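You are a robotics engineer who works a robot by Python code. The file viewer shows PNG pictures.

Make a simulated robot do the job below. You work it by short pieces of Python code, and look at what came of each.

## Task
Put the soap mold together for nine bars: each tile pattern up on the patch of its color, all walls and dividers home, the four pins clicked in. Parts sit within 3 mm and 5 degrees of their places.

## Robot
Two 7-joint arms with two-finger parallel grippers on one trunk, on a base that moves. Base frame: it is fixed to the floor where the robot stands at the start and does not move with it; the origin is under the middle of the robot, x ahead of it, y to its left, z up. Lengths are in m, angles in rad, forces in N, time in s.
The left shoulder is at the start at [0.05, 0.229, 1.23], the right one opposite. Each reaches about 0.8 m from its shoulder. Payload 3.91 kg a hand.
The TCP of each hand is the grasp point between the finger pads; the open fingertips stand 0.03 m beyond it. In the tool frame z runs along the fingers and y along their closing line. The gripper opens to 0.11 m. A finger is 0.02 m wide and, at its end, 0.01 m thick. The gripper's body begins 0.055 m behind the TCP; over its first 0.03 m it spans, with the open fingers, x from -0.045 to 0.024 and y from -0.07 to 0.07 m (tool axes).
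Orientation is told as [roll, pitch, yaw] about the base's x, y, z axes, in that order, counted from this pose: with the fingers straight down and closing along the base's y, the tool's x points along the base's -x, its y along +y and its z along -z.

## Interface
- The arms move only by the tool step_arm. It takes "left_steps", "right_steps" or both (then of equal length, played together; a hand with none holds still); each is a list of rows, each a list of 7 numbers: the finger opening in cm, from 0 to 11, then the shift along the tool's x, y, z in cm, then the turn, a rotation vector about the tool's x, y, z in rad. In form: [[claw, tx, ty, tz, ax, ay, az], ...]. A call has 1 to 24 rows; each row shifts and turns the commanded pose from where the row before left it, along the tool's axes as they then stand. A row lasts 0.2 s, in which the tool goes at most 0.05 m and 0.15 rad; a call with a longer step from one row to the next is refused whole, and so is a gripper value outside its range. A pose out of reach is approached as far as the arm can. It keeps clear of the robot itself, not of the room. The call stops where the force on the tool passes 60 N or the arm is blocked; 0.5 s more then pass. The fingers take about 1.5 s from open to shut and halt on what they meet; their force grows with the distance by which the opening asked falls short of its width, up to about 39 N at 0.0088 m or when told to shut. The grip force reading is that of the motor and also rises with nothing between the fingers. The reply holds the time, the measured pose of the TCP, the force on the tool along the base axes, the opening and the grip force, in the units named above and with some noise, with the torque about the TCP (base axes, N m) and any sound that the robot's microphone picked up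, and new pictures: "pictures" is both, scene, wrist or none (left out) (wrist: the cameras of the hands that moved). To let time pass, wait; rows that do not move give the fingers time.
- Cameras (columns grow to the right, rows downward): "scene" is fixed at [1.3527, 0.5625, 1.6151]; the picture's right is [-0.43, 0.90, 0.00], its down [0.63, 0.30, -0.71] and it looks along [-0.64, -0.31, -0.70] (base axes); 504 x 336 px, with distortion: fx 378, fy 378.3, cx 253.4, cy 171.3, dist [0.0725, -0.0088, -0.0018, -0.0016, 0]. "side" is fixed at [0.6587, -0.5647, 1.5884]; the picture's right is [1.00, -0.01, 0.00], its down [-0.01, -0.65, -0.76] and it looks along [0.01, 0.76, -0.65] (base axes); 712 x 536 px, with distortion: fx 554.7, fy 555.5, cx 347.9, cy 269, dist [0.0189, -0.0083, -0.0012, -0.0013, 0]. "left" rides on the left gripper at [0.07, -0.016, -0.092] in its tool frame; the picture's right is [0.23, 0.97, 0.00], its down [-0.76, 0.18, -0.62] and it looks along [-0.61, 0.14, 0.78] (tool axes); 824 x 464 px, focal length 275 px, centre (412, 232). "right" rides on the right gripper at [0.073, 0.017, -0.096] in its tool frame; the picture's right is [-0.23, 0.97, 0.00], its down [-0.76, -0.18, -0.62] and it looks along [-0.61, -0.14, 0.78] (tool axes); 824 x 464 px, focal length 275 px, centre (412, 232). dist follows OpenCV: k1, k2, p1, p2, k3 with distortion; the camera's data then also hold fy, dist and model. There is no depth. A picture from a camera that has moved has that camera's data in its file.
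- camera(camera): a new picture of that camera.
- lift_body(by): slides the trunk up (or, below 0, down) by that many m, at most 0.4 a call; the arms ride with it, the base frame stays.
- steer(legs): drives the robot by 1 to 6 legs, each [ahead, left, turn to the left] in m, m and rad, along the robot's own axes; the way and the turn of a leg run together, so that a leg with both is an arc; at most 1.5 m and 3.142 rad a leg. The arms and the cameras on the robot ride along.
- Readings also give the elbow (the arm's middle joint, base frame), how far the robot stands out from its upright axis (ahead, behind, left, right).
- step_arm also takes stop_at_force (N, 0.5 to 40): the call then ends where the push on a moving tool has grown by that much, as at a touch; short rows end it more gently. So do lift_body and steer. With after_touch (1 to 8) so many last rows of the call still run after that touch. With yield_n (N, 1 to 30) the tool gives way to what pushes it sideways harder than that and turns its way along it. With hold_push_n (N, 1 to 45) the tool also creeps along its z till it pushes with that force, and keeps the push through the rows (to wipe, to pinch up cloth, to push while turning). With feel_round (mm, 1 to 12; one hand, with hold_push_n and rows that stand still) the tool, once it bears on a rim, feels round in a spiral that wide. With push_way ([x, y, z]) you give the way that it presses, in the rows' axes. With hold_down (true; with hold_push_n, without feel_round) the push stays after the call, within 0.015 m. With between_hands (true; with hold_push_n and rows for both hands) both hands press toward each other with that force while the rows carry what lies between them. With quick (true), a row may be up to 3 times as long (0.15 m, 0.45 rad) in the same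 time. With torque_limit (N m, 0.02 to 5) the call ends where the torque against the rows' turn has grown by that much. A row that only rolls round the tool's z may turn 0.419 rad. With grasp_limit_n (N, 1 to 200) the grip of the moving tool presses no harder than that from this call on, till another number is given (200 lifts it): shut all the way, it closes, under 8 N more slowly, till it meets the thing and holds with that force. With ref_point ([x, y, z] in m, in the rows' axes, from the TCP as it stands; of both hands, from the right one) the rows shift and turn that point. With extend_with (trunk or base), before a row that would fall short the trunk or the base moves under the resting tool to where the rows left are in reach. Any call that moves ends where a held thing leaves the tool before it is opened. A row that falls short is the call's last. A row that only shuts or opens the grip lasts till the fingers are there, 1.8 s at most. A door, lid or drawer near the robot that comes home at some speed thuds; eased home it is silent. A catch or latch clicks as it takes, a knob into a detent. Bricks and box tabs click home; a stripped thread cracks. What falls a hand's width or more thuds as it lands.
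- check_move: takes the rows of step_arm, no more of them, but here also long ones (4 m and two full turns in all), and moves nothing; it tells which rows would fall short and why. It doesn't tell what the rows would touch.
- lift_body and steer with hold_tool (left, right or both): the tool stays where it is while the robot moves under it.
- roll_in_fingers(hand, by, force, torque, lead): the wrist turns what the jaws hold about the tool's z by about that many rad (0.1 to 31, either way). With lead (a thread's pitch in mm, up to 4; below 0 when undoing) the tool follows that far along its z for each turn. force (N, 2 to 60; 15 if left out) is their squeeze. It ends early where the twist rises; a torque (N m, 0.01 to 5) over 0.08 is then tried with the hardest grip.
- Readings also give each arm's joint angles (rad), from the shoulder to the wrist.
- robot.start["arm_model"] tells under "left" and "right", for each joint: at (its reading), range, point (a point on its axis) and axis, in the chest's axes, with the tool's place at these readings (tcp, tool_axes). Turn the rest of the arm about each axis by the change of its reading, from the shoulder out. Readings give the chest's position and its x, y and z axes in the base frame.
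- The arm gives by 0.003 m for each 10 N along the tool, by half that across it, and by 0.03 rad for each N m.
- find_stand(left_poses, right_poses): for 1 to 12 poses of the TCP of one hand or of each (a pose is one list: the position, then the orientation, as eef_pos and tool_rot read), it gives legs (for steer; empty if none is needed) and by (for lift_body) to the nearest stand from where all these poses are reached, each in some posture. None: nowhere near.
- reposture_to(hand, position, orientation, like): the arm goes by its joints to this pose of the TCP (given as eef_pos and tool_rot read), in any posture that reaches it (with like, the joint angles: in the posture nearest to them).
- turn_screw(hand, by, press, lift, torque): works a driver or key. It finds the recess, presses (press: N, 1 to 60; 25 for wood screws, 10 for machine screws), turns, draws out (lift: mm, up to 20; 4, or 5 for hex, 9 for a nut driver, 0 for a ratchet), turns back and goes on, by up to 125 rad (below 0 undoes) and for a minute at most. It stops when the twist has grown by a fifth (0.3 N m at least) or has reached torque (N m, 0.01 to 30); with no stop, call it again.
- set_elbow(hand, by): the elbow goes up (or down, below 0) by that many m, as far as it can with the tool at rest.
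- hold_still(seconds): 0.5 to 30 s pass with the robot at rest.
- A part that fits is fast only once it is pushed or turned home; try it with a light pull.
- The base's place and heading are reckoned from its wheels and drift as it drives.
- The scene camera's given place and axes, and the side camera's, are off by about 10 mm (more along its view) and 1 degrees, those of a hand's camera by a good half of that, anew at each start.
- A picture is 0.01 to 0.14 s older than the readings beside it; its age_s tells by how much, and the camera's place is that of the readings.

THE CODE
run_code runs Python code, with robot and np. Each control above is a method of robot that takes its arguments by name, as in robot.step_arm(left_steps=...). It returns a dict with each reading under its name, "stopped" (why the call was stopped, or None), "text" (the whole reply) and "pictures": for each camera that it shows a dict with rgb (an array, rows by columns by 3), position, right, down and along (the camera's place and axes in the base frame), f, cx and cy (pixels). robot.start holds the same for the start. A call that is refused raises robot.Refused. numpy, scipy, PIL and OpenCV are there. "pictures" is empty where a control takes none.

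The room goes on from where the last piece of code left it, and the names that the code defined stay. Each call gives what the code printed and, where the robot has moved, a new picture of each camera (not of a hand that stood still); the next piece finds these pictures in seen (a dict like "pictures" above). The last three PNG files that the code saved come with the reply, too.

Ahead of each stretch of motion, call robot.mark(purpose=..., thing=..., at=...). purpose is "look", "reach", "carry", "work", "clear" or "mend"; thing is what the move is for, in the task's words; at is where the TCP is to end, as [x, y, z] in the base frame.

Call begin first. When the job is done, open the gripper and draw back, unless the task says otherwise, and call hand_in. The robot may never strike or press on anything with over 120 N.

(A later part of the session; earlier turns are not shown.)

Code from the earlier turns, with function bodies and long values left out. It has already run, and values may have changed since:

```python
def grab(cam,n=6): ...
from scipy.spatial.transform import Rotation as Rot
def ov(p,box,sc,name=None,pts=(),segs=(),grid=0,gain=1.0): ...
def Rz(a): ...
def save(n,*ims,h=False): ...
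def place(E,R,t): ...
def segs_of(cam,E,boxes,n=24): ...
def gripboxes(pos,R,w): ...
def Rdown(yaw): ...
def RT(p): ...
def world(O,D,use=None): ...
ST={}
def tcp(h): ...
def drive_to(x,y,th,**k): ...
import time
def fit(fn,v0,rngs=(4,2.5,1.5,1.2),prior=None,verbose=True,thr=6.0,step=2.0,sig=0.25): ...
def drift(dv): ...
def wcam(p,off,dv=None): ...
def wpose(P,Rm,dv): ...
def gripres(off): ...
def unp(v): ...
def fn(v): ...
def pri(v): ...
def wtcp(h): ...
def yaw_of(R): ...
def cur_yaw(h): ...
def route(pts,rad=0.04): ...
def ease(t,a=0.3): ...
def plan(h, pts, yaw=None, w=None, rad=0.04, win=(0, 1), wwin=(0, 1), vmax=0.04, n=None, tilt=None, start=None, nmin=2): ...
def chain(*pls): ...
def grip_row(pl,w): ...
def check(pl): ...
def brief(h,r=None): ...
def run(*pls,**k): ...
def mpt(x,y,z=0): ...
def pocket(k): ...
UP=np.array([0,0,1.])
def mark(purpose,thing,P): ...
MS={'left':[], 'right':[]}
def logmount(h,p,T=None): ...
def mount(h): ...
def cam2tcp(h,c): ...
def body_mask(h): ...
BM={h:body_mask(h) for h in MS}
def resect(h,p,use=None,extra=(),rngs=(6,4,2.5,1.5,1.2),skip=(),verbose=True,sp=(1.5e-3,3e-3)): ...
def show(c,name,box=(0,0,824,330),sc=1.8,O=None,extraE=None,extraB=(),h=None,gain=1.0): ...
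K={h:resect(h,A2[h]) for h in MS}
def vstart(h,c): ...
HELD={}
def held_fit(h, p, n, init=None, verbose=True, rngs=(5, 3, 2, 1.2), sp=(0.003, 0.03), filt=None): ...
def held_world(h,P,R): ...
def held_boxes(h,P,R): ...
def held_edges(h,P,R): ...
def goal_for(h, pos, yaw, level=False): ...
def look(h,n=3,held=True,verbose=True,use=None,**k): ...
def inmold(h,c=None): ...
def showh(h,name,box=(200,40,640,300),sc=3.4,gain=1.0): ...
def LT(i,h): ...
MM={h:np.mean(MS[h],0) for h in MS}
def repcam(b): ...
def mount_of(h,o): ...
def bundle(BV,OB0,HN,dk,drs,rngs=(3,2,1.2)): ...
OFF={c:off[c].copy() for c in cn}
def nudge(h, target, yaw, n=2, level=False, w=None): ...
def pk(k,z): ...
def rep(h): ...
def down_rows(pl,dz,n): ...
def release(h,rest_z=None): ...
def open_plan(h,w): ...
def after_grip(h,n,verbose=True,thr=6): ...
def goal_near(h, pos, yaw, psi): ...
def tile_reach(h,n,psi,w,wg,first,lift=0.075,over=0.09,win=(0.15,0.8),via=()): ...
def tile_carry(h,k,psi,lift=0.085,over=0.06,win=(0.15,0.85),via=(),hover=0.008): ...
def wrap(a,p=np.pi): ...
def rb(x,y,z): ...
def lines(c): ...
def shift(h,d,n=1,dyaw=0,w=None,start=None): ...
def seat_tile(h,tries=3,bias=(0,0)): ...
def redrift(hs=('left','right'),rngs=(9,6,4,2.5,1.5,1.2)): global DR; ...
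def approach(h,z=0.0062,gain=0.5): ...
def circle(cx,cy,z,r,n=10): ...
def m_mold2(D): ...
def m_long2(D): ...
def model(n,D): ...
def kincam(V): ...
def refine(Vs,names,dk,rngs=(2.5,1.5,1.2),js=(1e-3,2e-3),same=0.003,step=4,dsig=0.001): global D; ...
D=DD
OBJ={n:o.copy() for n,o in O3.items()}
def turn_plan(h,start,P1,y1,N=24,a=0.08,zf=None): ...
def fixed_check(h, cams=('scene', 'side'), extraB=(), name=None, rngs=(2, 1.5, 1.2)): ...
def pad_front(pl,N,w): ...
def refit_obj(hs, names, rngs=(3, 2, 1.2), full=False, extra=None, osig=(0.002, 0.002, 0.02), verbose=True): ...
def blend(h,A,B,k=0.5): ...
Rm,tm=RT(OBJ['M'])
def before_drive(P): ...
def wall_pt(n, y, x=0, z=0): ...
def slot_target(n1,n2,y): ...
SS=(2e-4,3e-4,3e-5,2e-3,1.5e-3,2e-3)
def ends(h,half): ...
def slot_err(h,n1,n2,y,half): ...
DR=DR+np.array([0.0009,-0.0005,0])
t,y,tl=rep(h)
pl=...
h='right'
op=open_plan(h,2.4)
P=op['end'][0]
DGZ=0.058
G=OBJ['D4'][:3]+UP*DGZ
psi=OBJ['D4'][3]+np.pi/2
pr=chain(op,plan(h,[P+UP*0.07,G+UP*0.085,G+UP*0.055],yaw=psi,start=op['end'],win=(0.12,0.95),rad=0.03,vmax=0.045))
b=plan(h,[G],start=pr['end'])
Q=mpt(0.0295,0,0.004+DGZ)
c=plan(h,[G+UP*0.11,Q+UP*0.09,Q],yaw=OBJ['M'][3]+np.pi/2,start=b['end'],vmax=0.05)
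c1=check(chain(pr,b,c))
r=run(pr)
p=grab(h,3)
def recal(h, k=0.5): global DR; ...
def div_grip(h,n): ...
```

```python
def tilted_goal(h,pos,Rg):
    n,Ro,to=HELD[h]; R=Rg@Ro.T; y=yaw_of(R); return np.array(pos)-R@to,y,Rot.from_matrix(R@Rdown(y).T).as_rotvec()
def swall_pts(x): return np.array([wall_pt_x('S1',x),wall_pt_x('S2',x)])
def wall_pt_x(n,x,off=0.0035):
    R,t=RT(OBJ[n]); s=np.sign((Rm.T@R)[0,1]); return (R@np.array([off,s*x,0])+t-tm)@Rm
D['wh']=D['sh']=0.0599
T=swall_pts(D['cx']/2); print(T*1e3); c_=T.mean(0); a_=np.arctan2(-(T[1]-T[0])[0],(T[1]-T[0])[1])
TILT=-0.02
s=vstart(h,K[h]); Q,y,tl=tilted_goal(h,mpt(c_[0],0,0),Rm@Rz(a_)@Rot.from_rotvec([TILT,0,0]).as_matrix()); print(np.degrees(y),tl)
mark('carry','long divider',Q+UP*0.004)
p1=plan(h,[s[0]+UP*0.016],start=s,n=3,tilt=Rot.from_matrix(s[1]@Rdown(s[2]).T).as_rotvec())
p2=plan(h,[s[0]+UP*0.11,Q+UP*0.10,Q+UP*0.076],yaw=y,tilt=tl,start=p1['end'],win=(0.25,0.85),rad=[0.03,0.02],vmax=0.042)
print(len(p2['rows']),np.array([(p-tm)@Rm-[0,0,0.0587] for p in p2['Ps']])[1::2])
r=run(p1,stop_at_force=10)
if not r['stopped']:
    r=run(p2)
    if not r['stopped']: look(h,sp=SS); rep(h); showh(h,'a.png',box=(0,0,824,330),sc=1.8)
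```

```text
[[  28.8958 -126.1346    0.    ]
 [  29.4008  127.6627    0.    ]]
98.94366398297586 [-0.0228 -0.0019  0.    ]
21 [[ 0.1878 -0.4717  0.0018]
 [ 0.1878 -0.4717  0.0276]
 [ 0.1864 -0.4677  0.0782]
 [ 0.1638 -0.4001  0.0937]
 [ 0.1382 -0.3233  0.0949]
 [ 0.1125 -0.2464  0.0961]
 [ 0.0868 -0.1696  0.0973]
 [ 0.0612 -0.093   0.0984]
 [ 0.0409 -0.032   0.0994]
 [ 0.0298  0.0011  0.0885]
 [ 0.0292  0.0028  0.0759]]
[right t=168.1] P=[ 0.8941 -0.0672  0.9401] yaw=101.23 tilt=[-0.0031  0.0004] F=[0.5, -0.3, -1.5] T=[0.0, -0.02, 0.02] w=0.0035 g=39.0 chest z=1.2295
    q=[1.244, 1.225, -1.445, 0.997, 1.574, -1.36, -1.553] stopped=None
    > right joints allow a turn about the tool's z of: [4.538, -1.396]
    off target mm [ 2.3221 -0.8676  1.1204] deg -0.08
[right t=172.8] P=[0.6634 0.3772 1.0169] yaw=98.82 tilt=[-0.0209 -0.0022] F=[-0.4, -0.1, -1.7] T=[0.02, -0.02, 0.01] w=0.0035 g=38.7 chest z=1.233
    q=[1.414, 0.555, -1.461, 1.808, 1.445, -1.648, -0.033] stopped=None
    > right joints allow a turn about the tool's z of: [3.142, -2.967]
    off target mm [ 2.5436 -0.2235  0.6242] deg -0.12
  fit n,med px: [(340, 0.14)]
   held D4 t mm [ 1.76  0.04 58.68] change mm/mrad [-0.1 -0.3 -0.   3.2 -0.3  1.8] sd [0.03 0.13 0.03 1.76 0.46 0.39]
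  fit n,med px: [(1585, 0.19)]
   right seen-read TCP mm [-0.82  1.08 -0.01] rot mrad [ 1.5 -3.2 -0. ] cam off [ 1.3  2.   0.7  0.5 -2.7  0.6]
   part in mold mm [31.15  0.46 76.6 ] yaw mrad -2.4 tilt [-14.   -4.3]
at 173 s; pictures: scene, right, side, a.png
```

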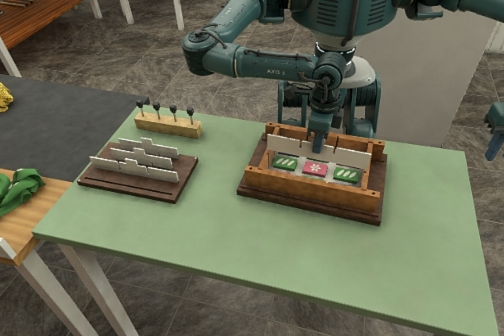

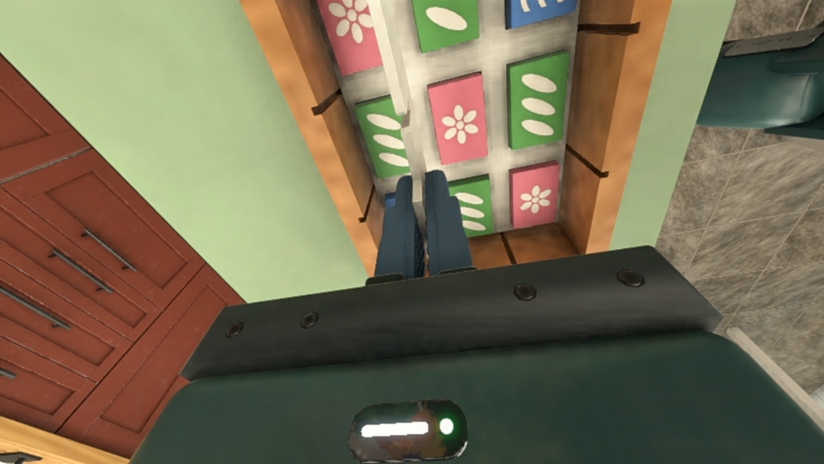

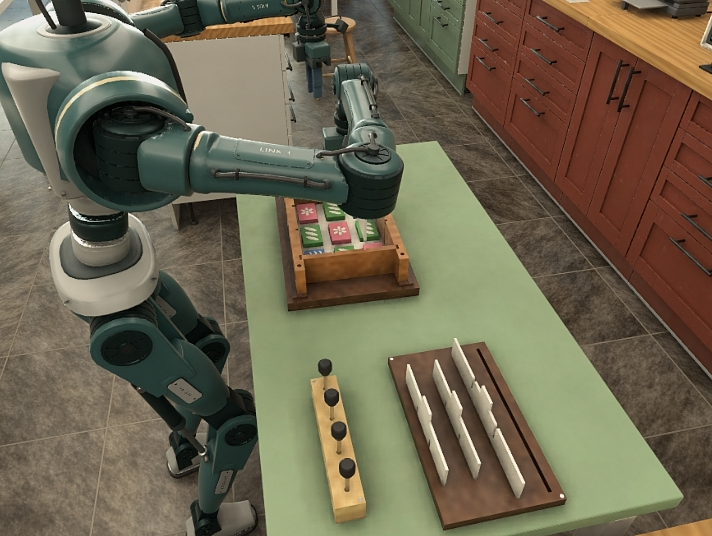

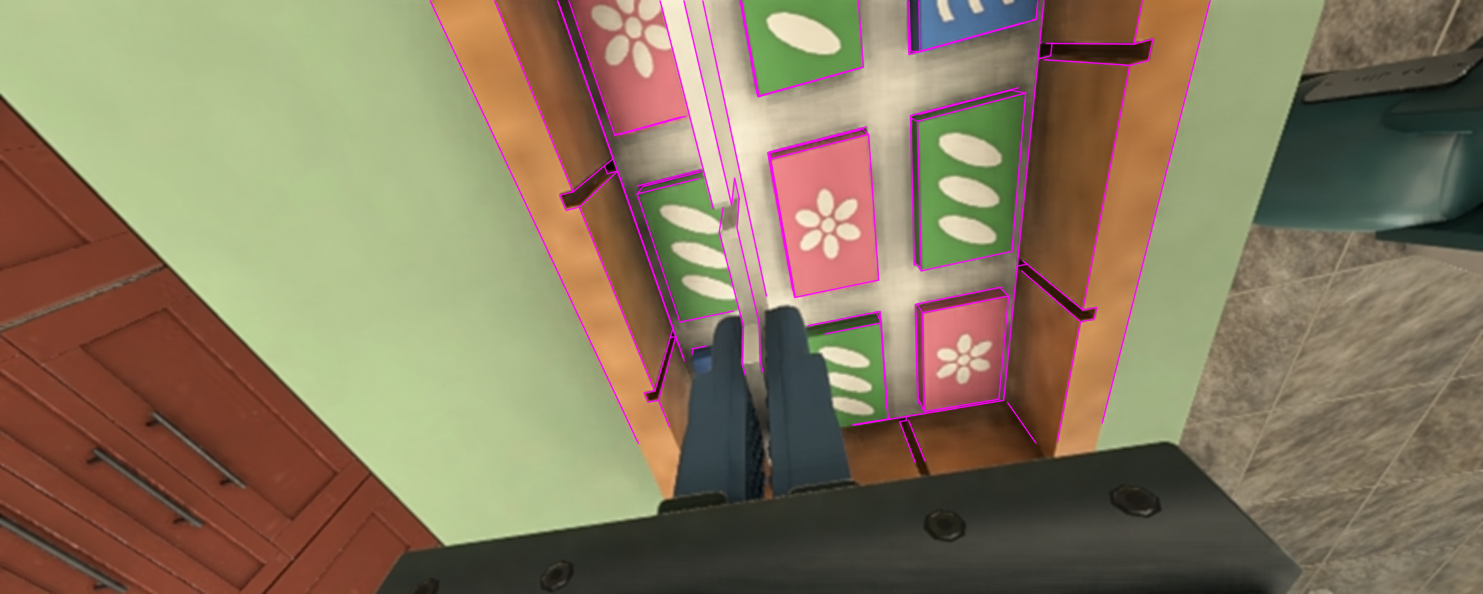

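```python
def seg_box(a,b,r):
    d=b-a; L=np.linalg.norm(d); z=d/L; x=np.cross(z,[0.1,0.2,1]); x/=np.linalg.norm(x); return (np.c_[x,np.cross(z,x),z],a,(-r,-r,-r*0.9),(r,r,L+r*0.9))
def arm_boxes(h):
    P,R=wtcp(h); el=wpose(np.array(ST[h+'_elbow']),np.eye(3),DR)[0]; wr=P-R[:,2]*0.19
    sh=wpose(np.array(ST['chest position'])+np.array([0.05,0.229 if h=='left' else -0.229,0])@np.array(ST['chest axes']),np.eye(3),DR)[0]
    return [seg_box(sh,el,0.058),seg_box(el,wr,0.045),(R,P,(-0.042,-0.042,-0.23),(0.042,0.042,-0.1)),(R,P,(-0.05,-0.065,-0.125),(0.03,0.065,-0.054)),(R,P,(0.03,-0.01,-0.15),(0.11,0.045,-0.075))]
WALLS=['WA','WB','S1','S2']
def joint(h,cams=('left','scene','side'),names=None,rngs=(2,1.5,1.2),hs=(2e-4,3e-4,1e-4,2e-3,1.5e-3,1.5e-3),name=None,update=True,os_=(5e-4,5e-4,3e-3),verbose=True):
    names=WALLS if names is None else names
    cs={h:K[h]}
    for c in cams:
        p=grab(c,4)
        if c in MS: K[c]=resect(c,p,verbose=False,rngs=(4,2.5,1.5),extra=arm_boxes(h)); cs[c]=K[c]
        else: cs[c]=wcam(p,OFF[c])
    ks=list(cs); O0={n:OBJ[n].copy() for n in names}; hd=HELD.get(h); w=ST[h+'_gripper_width']+0.0005; ab=arm_boxes(h)
    lb=gripboxes(*wtcp('left'),ST['left_gripper_width'])
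    if hd: e,b=model(hd[0],D)
    def unp(v):
        O=dict(OBJ)
        for i,n in enumerate(names): O[n]=O0[n].copy(); O[n][[0,1,3]]+=v[6+3*i:9+3*i]
        C={k:cs[k].moved(j) for k,j in zip(ks,v[6+3*len(names):].reshape(-1,6))}
        return O,C,((hd[1]@Rot.from_rotvec(v[3:6]).as_matrix(),hd[2]+hd[1]@v[:3]) if hd else None)
    def f(v):
        O,C,H=unp(v); E,B=world({n:o for n,o in O.items() if np.linalg.norm(o[:2]-OBJ['M'][:2])<0.25},D); P,R=cam2tcp(h,C[h]); B=B+gripboxes(P,R,w)
        if hd: Ro,to=R@H[0],P+R@H[1]; E=np.concatenate([E,place(e,Ro,to)]); B=B+[(Ro,to,lo,hi) for lo,hi in b]
        return [(C[k],E,B+([] if k==h else ab)+(lb if k=='left' else [])) for k in ks]
    sg=np.r_[hs,np.tile(os_,len(names)),np.concatenate([np.repeat([1e-3,2e-3] if k in MS else [5e-4,5e-4],3) for k in ks])]
    v=fit(f,np.zeros(len(sg)),rngs=rngs,prior=lambda v:v/sg,step=2,sig=0.35,verbose=verbose); O,C,H=unp(v)
    if update:
        OBJ.update(O); K[h]=C[h]
        if hd: HELD[h]=(hd[0],*H)
    if verbose:
        if hd: print('   in-hand change',(v[:6]*1e3).round(2))
        print('   '+'; '.join(f"{n} {((O[n][:3]-tm)@Rm*1e3)[:2].round(2)} {wrap(O[n][3]-OBJ['M'][3],np.pi/2)*1e3:.1f}" for n in names))
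    joint.F=dict(zip(ks,f(v)))
def zoom_at(k,P,r=0.03,size=480,lines=True,gain=1.0):
    c,E,B=joint.F[k]; uv=c.proj(P); px=int(r*c.f/((P-c.t)@c.R)[2])+1; H,W=c.p['rgb'].shape[:2]
    x0=int(np.clip(uv[0]-px,0,W-2*px)); y0=int(np.clip(uv[1]-px,0,H-2*px)); near=[e for e in E]
    return ov(c.p,(x0,y0,x0+2*px,y0+2*px),size/(2*px),segs=segs_of(c,np.array(near),B,12) if lines else (),gain=gain)
def div_err(h,x,long=True):
    half=D['dll'] if long else D['dls']; E=ends(h,half)
    T=np.array([wall_pt_x(n,x,D['st']-D['ngd']) for n in('S1','S2')]) if long else np.array([wall_pt(n,x,D['wt']-D['ngd']) for n in('WA','WB')])
    k=1 if long else 0; d=(E-T)*1e3
    print('   across mm',d[:,1-k].round(2),' gaps to the grooves\' backs',np.array([d[0,k],-d[1,k]]).round(2),' end heights',(E[:,2]*1e3).round(1)); return d,E
t0=time.time(); joint(h); rep(h); div_err(h,D['cx']/2); print(time.time()-t0)
save('a.png',zoom_at('left',mpt(0.03,0.1,0.07),0.08,700),zoom_at('side',mpt(0.03,-0.12,0.07),0.06,700),h=True)
```

```text
fit n,med px: [(2758, 0.16), (2323, 0.2), (1105, 0.16), (785, 0.23)]
   in-hand change [-0.    0.19 -0.22 -0.56  0.27  0.27]
   WA [-96.12   0.16] -0.9; WB [96.08 -0.16] -0.4; S1 [  -0.27 -129.86] 2.8; S2 [  0.15 130.28] -1.0
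   part in mold mm [31.38  0.54 76.18] yaw mrad -2.5 tilt [-14.3  -2.1]
   across mm [1.82 2.02]  gaps to the grooves' backs [0.88 0.29]  end heights [78.  74.3]
11.578471183776855
at 173 s; pictures: a.png
```

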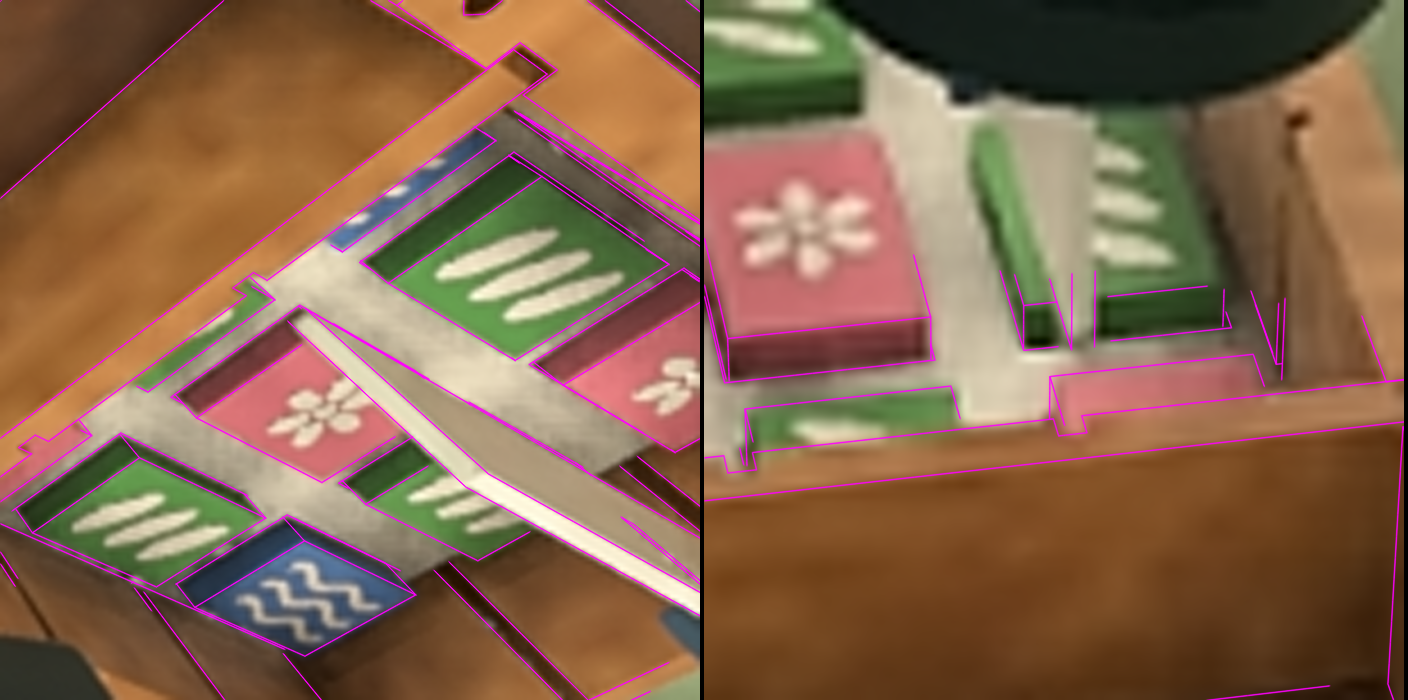

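```python
d,E=div_err(h,D['cx']/2)
r=run(shift(h,[-0.0016,-0.0006,0.0622-E[1,2]],n=3))
look(h,sp=(1e-5,1e-4),verbose=False); joint(h,hs=(1e-4,1e-4,1e-4,1e-3,1e-3,1e-3),os_=(2e-4,2e-4,2e-3)); rep(h); div_err(h,D['cx']/2)
save('a.png',zoom_at('left',mpt(0.03,0.126,0.062),0.03,600),zoom_at('side',mpt(0.03,-0.126,0.062),0.04,600),h=True)
```

```text
across mm [1.82 2.02]  gaps to the grooves' backs [0.88 0.29]  end heights [78.  74.3]
[right t=173.6] P=[0.6606 0.3754 1.0048] yaw=98.82 tilt=[-0.0209 -0.0022] F=[0.2, -0.5, 0.2] T=[-0.01, 0.02, -0.04] w=0.0035 g=38.2 chest z=1.233
    q=[1.393, 0.559, -1.473, 1.815, 1.424, -1.63, -0.028] stopped=None
    > right joints allow a turn about the tool's z of: [3.142, -2.967]
    off target mm [-0.8553 -1.967   0.2419] deg 0.02
  fit n,med px: [(2736, 0.17), (2286, 0.2), (1063, 0.18), (699, 0.24)]
   in-hand change [ 0.01 -0.01 -0.06 -0.65 -0.1  -0.18]
   WA [-96.18   0.12] -1.1; WB [96.02 -0.2 ] -0.9; S1 [  -0.24 -129.87] 2.5; S2 [  0.13 130.23] -1.2
   part in mold mm [29.04 -0.44 64.51] yaw mrad -3.0 tilt [-14.4  -1.4]
   across mm [-0.63 -0.22]  gaps to the grooves' backs [-0.07  1.2 ]  end heights [66.4 62.7]
at 174 s; pictures: scene, right, side, a.png
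```

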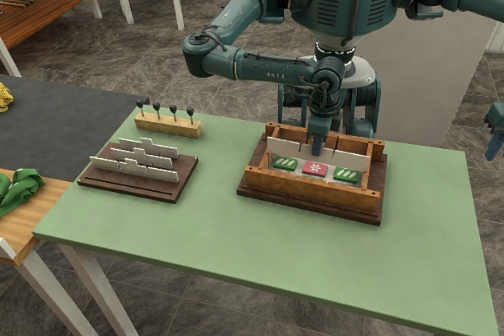

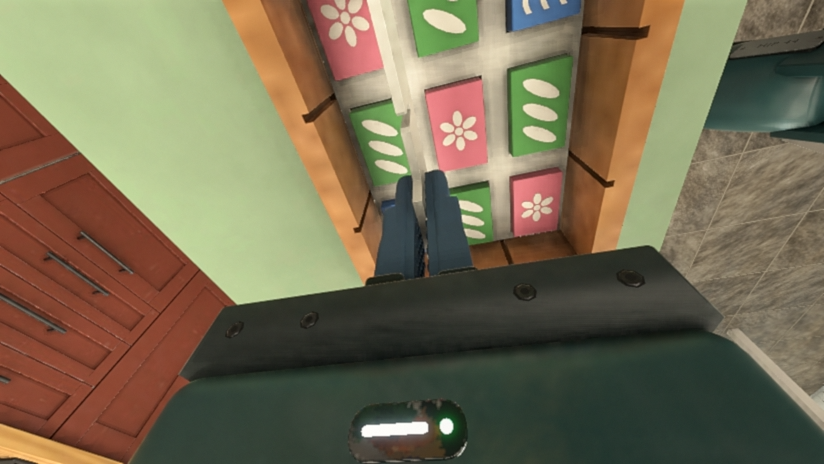

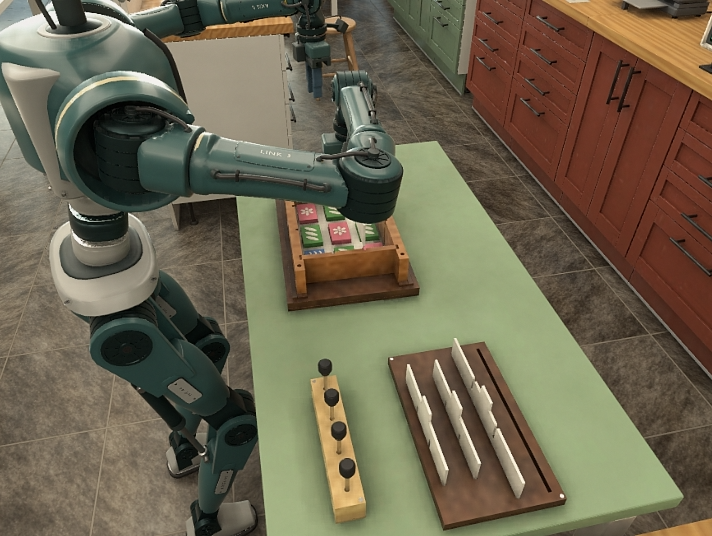

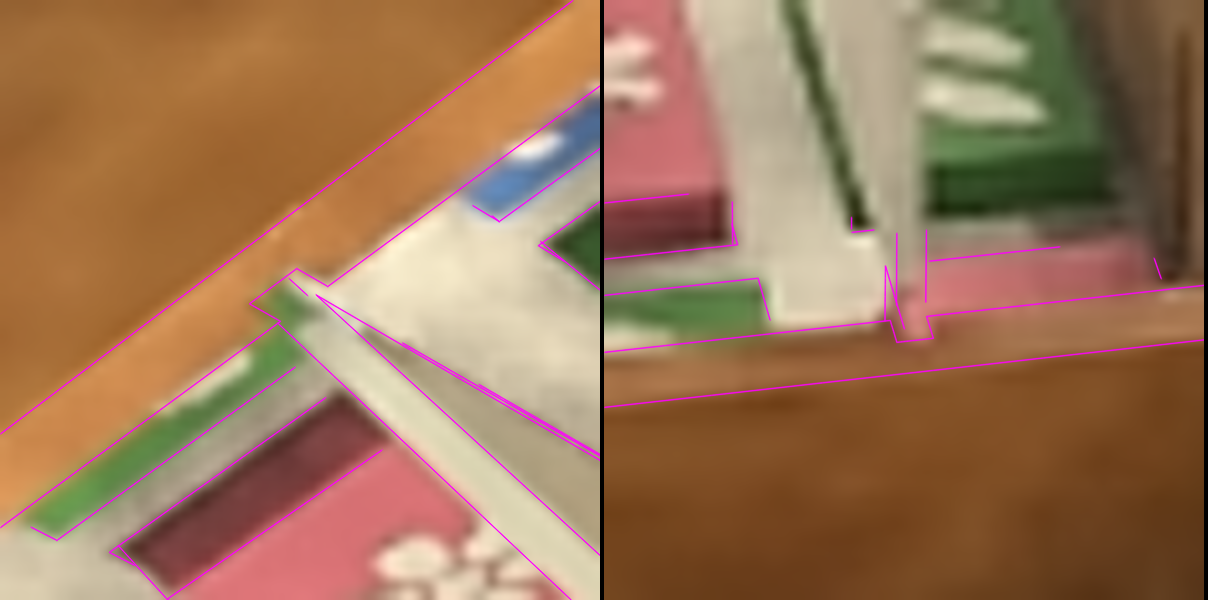

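```python
pl=shift(h,[0.0003,0.0003,-0.001],n=1); pl=chain(pl,down_rows(pl,0.011,6))
r=run(pl,stop_at_force=2.5)
look(h,sp=(1e-5,1e-4),verbose=False); joint(h,hs=(1e-4,1e-4,1e-4,3e-3,1e-3,1e-3),os_=(3e-4,3e-4,2e-3)); rep(h); div_err(h,D['cx']/2)
save('a.png',zoom_at('left',mpt(0.03,0.126,0.062),0.03,600),zoom_at('side',mpt(0.03,-0.126,0.062),0.04,600),h=True)
```

```text
[right t=175.4] P=[0.6625 0.3777 0.9926] yaw=98.82 tilt=[-0.0212 -0.0003] F=[-0.5, 0.2, -0.1] T=[0.0, 0.02, 0.02] w=0.0035 g=39.2 chest z=1.233
    q=[1.37, 0.555, -1.485, 1.803, 1.4, -1.609, -0.037] stopped=None
    > right joints allow a turn about the tool's z of: [3.142, -2.967]
    off target mm [ 1.4328  0.4884 -0.4886] deg 0.04
  fit n,med px: [(2852, 0.16), (2202, 0.19), (1041, 0.18), (660, 0.23)]
   in-hand change [-0.03 -0.06  0.01  0.08  0.51  0.14]
   WA [-96.14   0.09] -1.2; WB [96.05 -0.17] -0.8; S1 [  -0.17 -129.86] 2.1; S2 [  0.39 130.24] -0.5
   part in mold mm [30.13 -0.24 51.4 ] yaw mrad -1.8 tilt [-15.1   0.7]
   across mm [0.55 0.45]  gaps to the grooves' backs [0.13 1.04]  end heights [53.3 49.5]
at 175 s; pictures: scene, right, side, a.png
```

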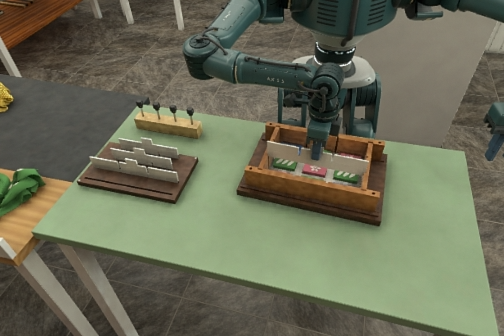

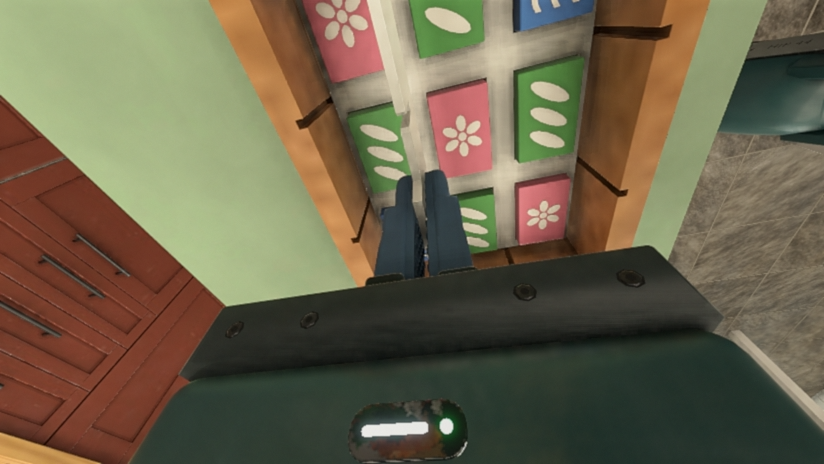

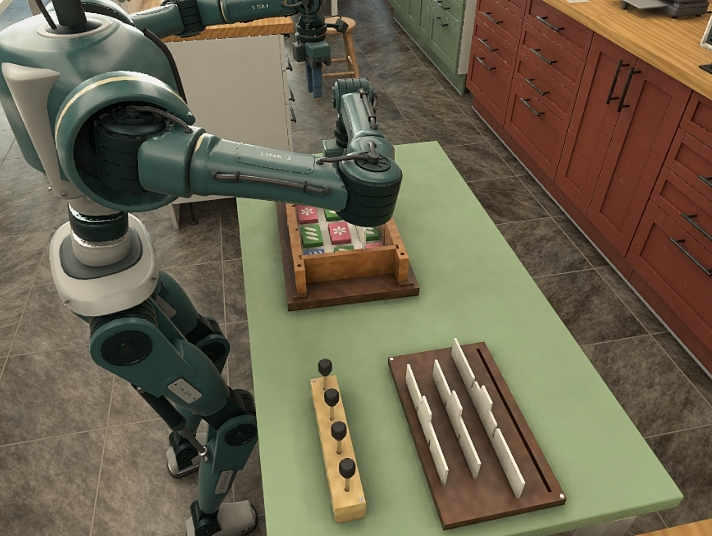

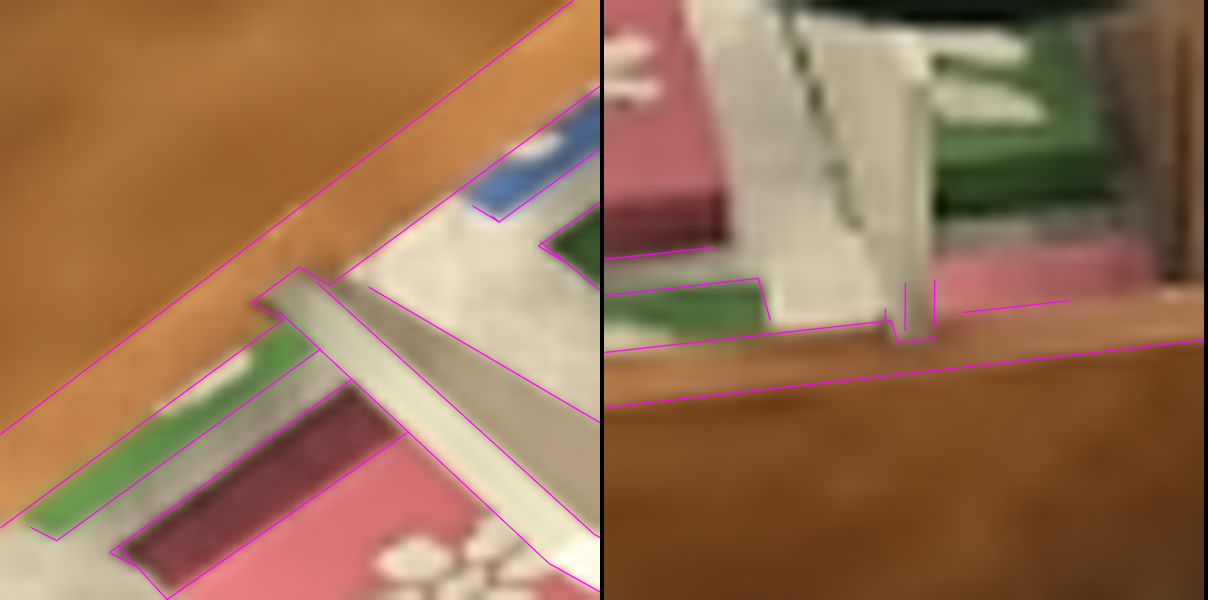

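```python
def slide_home(h,c,yaw,zh=0.004,F=6):
    t,y,tl=inmold(h)
    pl=nudge(h,[c[0],c[1],t[2]-0.015],yaw,n=3,level=0.85); pl=chain(pl,down_rows(pl,t[2]-0.015-zh-0.005,5)); pl=chain(pl,down_rows(pl,0.0075,3))
    r=run(pl,stop_at_force=F); look(h,sp=(1e-5,1e-4),verbose=False); return rep(h)
t,y,tl=slide_home(h,[0.0295,0.0001],-0.0018); div_err(h,D['cx']/2); showh(h,'a.png',box=(100,0,724,300),sc=2.3);
```

```text
[right t=178.0] P=[0.6635 0.3752 0.9454] yaw=98.82 tilt=[-0.0031  0.0005] F=[-0.1, -1.3, 3.7] T=[0.36, 0.04, -0.02] w=0.0035 g=38.7 chest z=1.2331
    q=[1.285, 0.559, -1.525, 1.775, 1.312, -1.52, -0.059] stopped=None
    > right joints allow a turn about the tool's z of: [3.316, -2.967]
    off target mm [ 2.1212 -1.6434  3.2969] deg 0.04
   part in mold mm [29.72 -0.09  4.58] yaw mrad -1.1 tilt [3.7 0.1]
   across mm [ 0.23 -0.05]  gaps to the grooves' backs [0.27 0.87]  end heights [4.1 5.1]
at 178 s; pictures: scene, right, side, a.png
```

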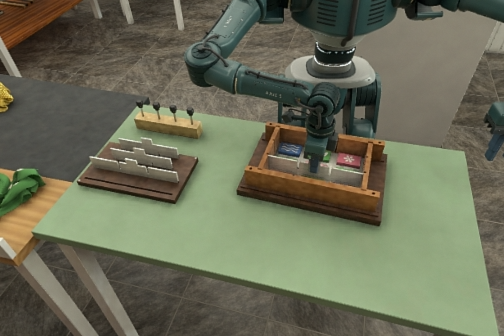

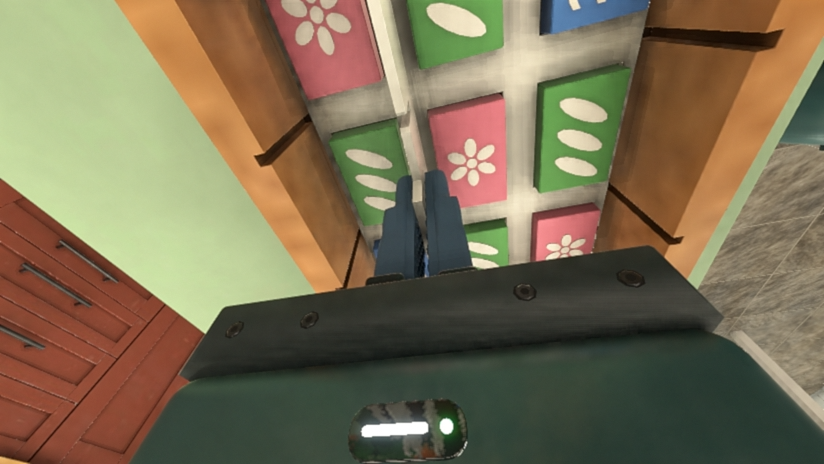

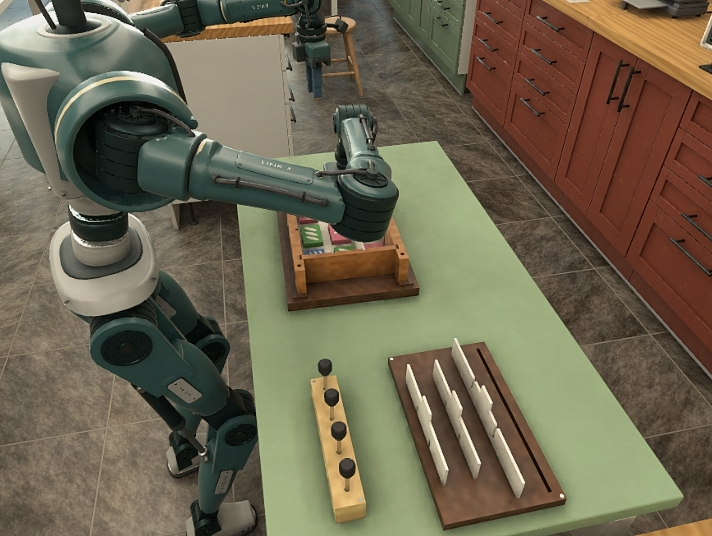

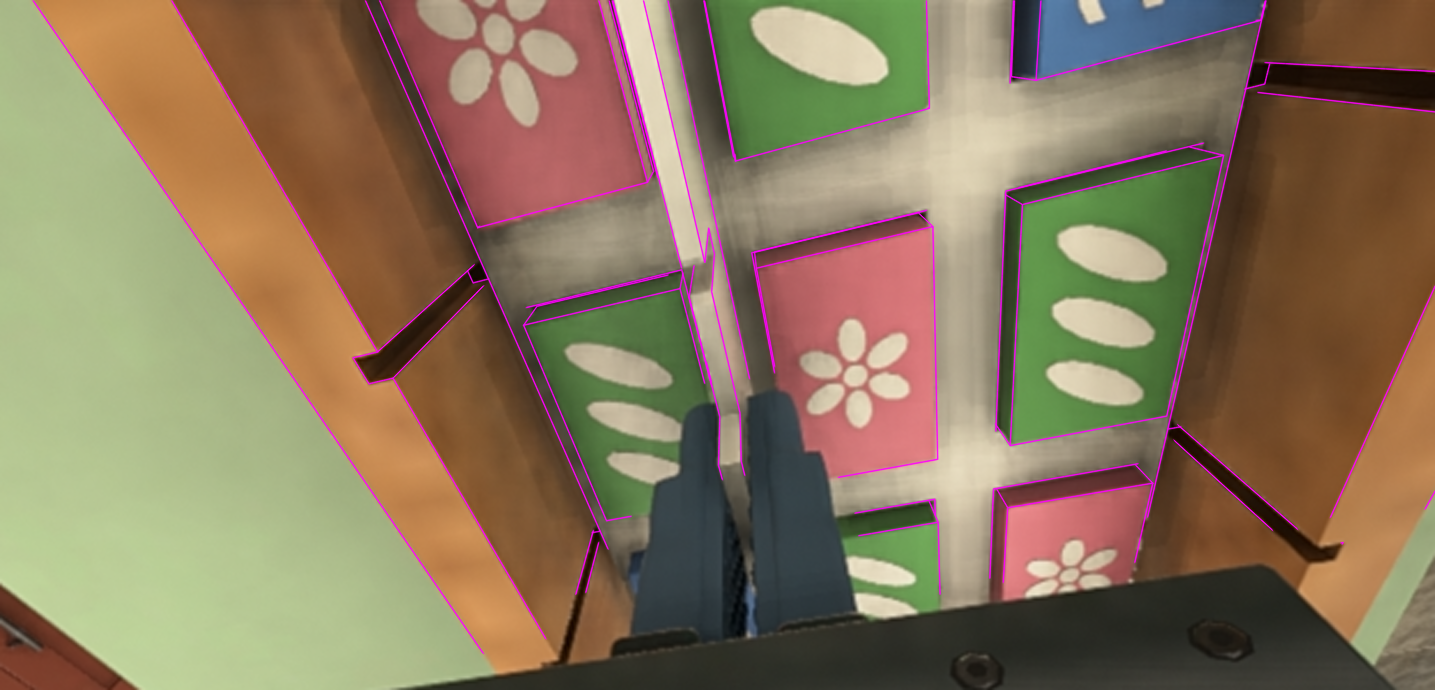

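```python
def div_reach(h,n,psi,win=(0.15,0.9)):
    op=open_plan(h,2.2); release(h,rest_z=0.004); P=op['end'][0]; G=OBJ[n][:3]+UP*DGZ
    pr=chain(op,plan(h,[P+UP*0.07,G+UP*0.09,G+UP*0.058],yaw=psi,start=op['end'],win=win,rad=0.025,vmax=0.045))
    c1=check(pr); print(len(pr['rows']),c1); assert c1.startswith('every')
    mark('reach','long divider' if n in('D3','D4') else 'short divider',G)
    r=run(pr); assert not r['stopped']
    p=grab(h,3); logmount(h,p); K[h]=resect(h,p)
div_reach(h,'D3',OBJ['D3'][3]+np.pi/2)
assert fit.st[0][1]<0.25
div_grip(h,'D3'); showh(h,'a.png',box=(200,0,700,300),sc=2.5);
```

```text
20 every row is in reach
[right t=182.6] P=[ 0.8457 -0.0788  0.9815] yaw=101.17 tilt=[-0.0049 -0.001 ] F=[-0.2, -0.2, 0.5] T=[-0.01, 0.0, -0.01] w=0.0222 g=0.0 chest z=1.2333
    q=[1.225, 1.429, -1.368, 1.306, 1.553, -1.424, -1.44] stopped=None
    > right joints allow a turn about the tool's z of: [4.363, -1.571]
    off target mm [-2.6315 -1.821   1.1833] deg -0.02
  fit n,med px: [(543, 0.14)]
   right seen-read TCP mm [ 1.04  2.15 -0.37] rot mrad [-1.2  1.7 -0.5] cam off [-1.4  1.1  2.9 -0.3  2.6  2.6]
[right t=184.0] P=[ 0.85   -0.0763  0.9262] yaw=101.17 tilt=[-0.0049 -0.001 ] F=[-0.4, -1.3, -0.6] T=[0.02, 0.02, -0.03] w=0.0222 g=0.1 chest z=1.2333
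    q=[1.119, 1.379, -1.403, 1.241, 1.574, -1.279, -1.459] stopped=None
    > right joints allow a turn about the tool's z of: [4.363, -1.396]
    off target mm [ 1.73    0.671  -0.1167] deg -0.02
  fit n,med px: [(431, 0.23)]
   right seen-read TCP mm [-1.07  1.71  1.55] rot mrad [-13.4   1.8   6. ] cam off [-0.1  3.6  0.7 10.5  8.3 -3.4]
   off [1.  2.3 5.4] 5.6
[right t=184.9] P=[ 0.8502 -0.0781  0.9219] yaw=101.11 tilt=[ 0.0112 -0.0049] F=[1.0, -0.8, 1.8] T=[0.02, -0.02, 0.03] w=0.0033 g=39.5 chest z=1.2334
    q=[1.103, 1.379, -1.403, 1.22, 1.602, -1.26, -1.487] stopped=None
    > right joints allow a turn about the tool's z of: [4.363, -1.396]
    off target mm [ 1.9278 -1.1869 -0.4167] deg -0.21
  fit n,med px: [(759, 0.13)]
   gripped D3 in tool mm [-3.26  0.46 57.4 ] rot [   -3.4    13.4 -1569.1] moved [-0.9  0.6  2.7] seen-read [-1.9 -1.9 -0.2]
at 185 s; pictures: scene, right, side, a.png
```

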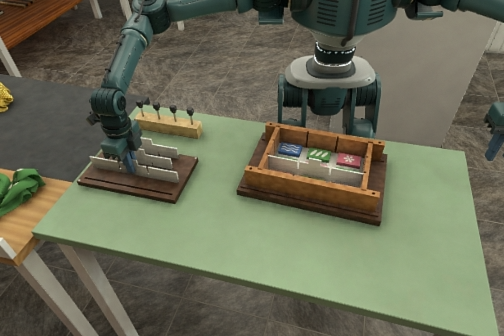

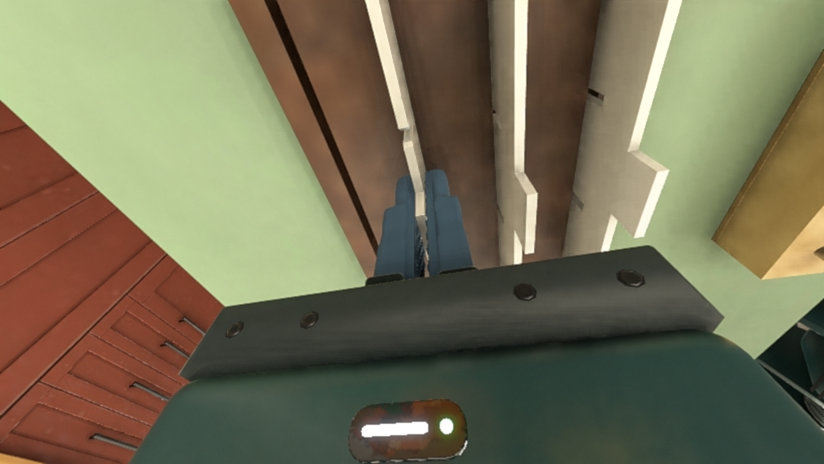

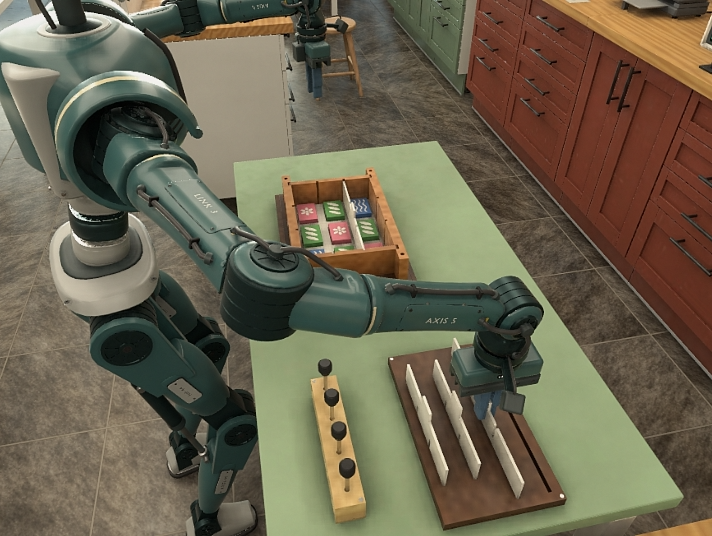

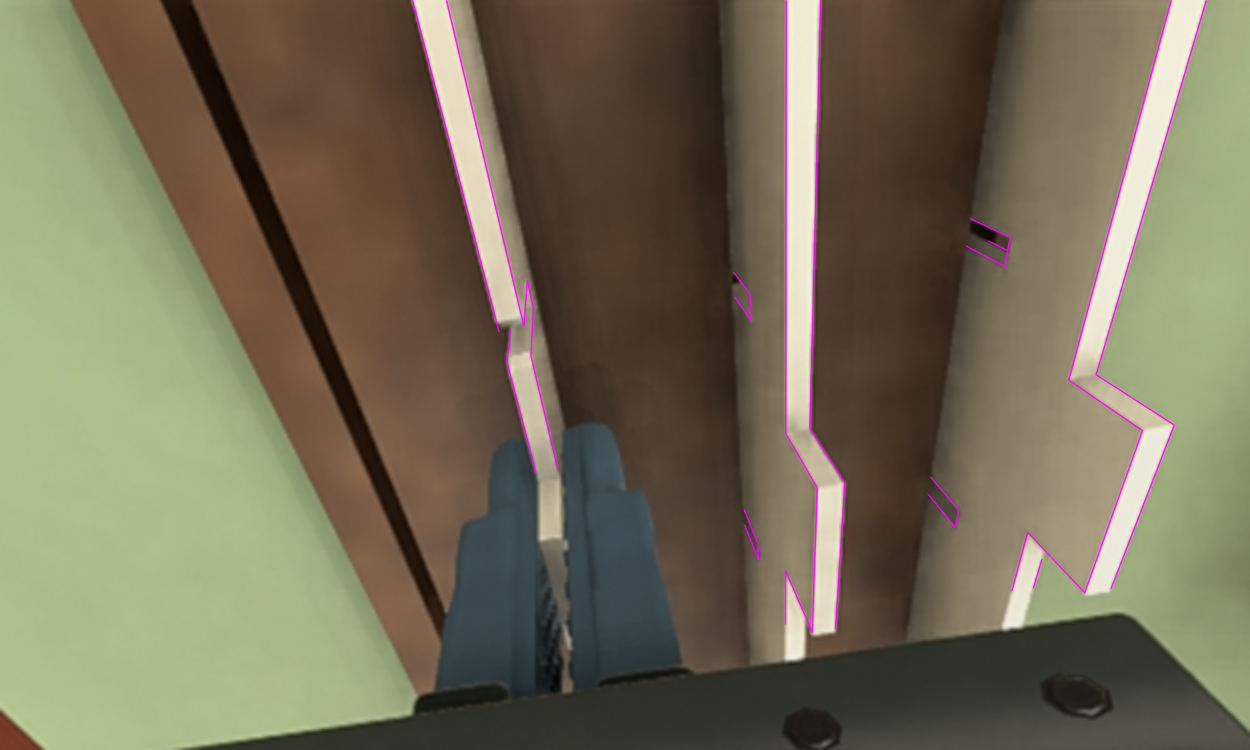

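```python
_resect=resect
def resect(h,p,**k):
    k.setdefault('sp',(1.2e-3,0.8e-3)); return _resect(h,p,**k)
def div_carry(h,c,Rg,psi,hover=0.076,win=(0.25,0.85),lift=0.11,n=None):
    s=vstart(h,K[h]); Q,y,tl=tilted_goal(h,mpt(c[0],c[1],0),Rg); y+=2*np.pi*np.round((psi-y)/(2*np.pi)); print('tool yaw',np.degrees(y),tl)
    mark('carry','long divider' if HELD[h][0] in('D3','D4') else 'short divider',Q+UP*0.004)
    p1=plan(h,[s[0]+UP*0.016],start=s,n=3,tilt=Rot.from_matrix(s[1]@Rdown(s[2]).T).as_rotvec())
    p2=plan(h,[s[0]+UP*lift,Q+UP*0.103,Q+UP*hover],yaw=y,tilt=tl,start=p1['end'],win=win,rad=[0.03,0.02],vmax=0.042,n=n)
    c1=check(chain(p1,p2)); print(len(p2['rows']),c1); assert c1.startswith('every')
    r=run(p1,stop_at_force=10); assert not r['stopped']
    r=run(p2); assert not r['stopped']
    look(h,sp=SS); recal(h,0.7)
X=-D['cx']/2; T=swall_pts(X); c_=T.mean(0); a_=np.arctan2(-(T[1]-T[0])[0],(T[1]-T[0])[1])
div_carry(h,[c_[0],0],Rm@Rz(a_)@Rot.from_rotvec([-0.017,0,0]).as_matrix(),1.73,hover=0.078)
joint(h,names=WALLS+['D4'],hs=(2e-4,4e-4,2e-4,3e-3,2e-3,1.5e-3)); rep(h); d,E=div_err(h,X)
save('a.png',zoom_at('left',mpt(-0.02,0.1,0.07),0.08,600),zoom_at('side',mpt(-0.02,-0.12,0.07),0.06,600),h=True)
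```

```text
tool yaw 98.78929755874843 [-0.0053 -0.0073 -0.    ]
21 every row is in reach
[right t=186.0] P=[ 0.8485 -0.0777  0.938 ] yaw=101.11 tilt=[ 0.0129 -0.0036] F=[-0.2, 0.3, -0.1] T=[0.01, 0.0, 0.02] w=0.0033 g=39.0 chest z=1.2333
    q=[1.126, 1.396, -1.384, 1.244, 1.592, -1.302, -1.478] stopped=None
    > right joints allow a turn about the tool's z of: [4.363, -1.396]
    off target mm [0.2451 2.3426 0.3195] deg -0.14
[right t=190.7] P=[0.6073 0.3656 1.0201] yaw=98.82 tilt=[ 0.0025 -0.0097] F=[-0.1, -0.1, 0.5] T=[-0.01, 0.02, 0.02] w=0.0033 g=39.5 chest z=1.2347
    q=[1.328, 0.579, -1.389, 2.035, 1.398, -1.702, 0.155] stopped=None
    > right joints allow a turn about the tool's z of: [2.793, -3.142]
    off target mm [3.3184 2.8924 3.0212] deg 0.03
  fit n,med px: [(348, 0.12)]
   held D3 t mm [-2.98  0.19 57.41] change mm/mrad [ 0.3 -0.3 -0.   3.2 -7.  -0.4] sd [0.02 0.14 0.03 1.76 0.39 0.39]
  fit n,med px: [(1586, 0.16)]
   right seen-read TCP mm [-1.89 -2.15 -0.58] rot mrad [ 1.5 -0.7 -2.9] cam off [ 0.6 -0.8 -1.4 -2.6 -1.2  0.5]
  fit n,med px: [(2737, 0.15), (2507, 0.2), (1130, 0.18), (568, 0.23)]
   in-hand change [ 0.12 -0.05 -0.49 -3.23  0.12 -1.51]
   WA [-96.27   0.14] -0.8; WB [95.96  0.09] -0.1; S1 [  -0.25 -130.04] -0.7; S2 [  0.07 130.38] 0.6; D4 [29.64  0.28] -1.0
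   part in mold mm [-27.39   0.79  79.94] yaw mrad -5.9 tilt [ -8.3 -12.4]
   across mm [1.62 2.82]  gaps to the grooves' backs [1.37 0.13]  end heights [81.  78.9]
at 191 s; pictures: scene, right, side, a.png
```

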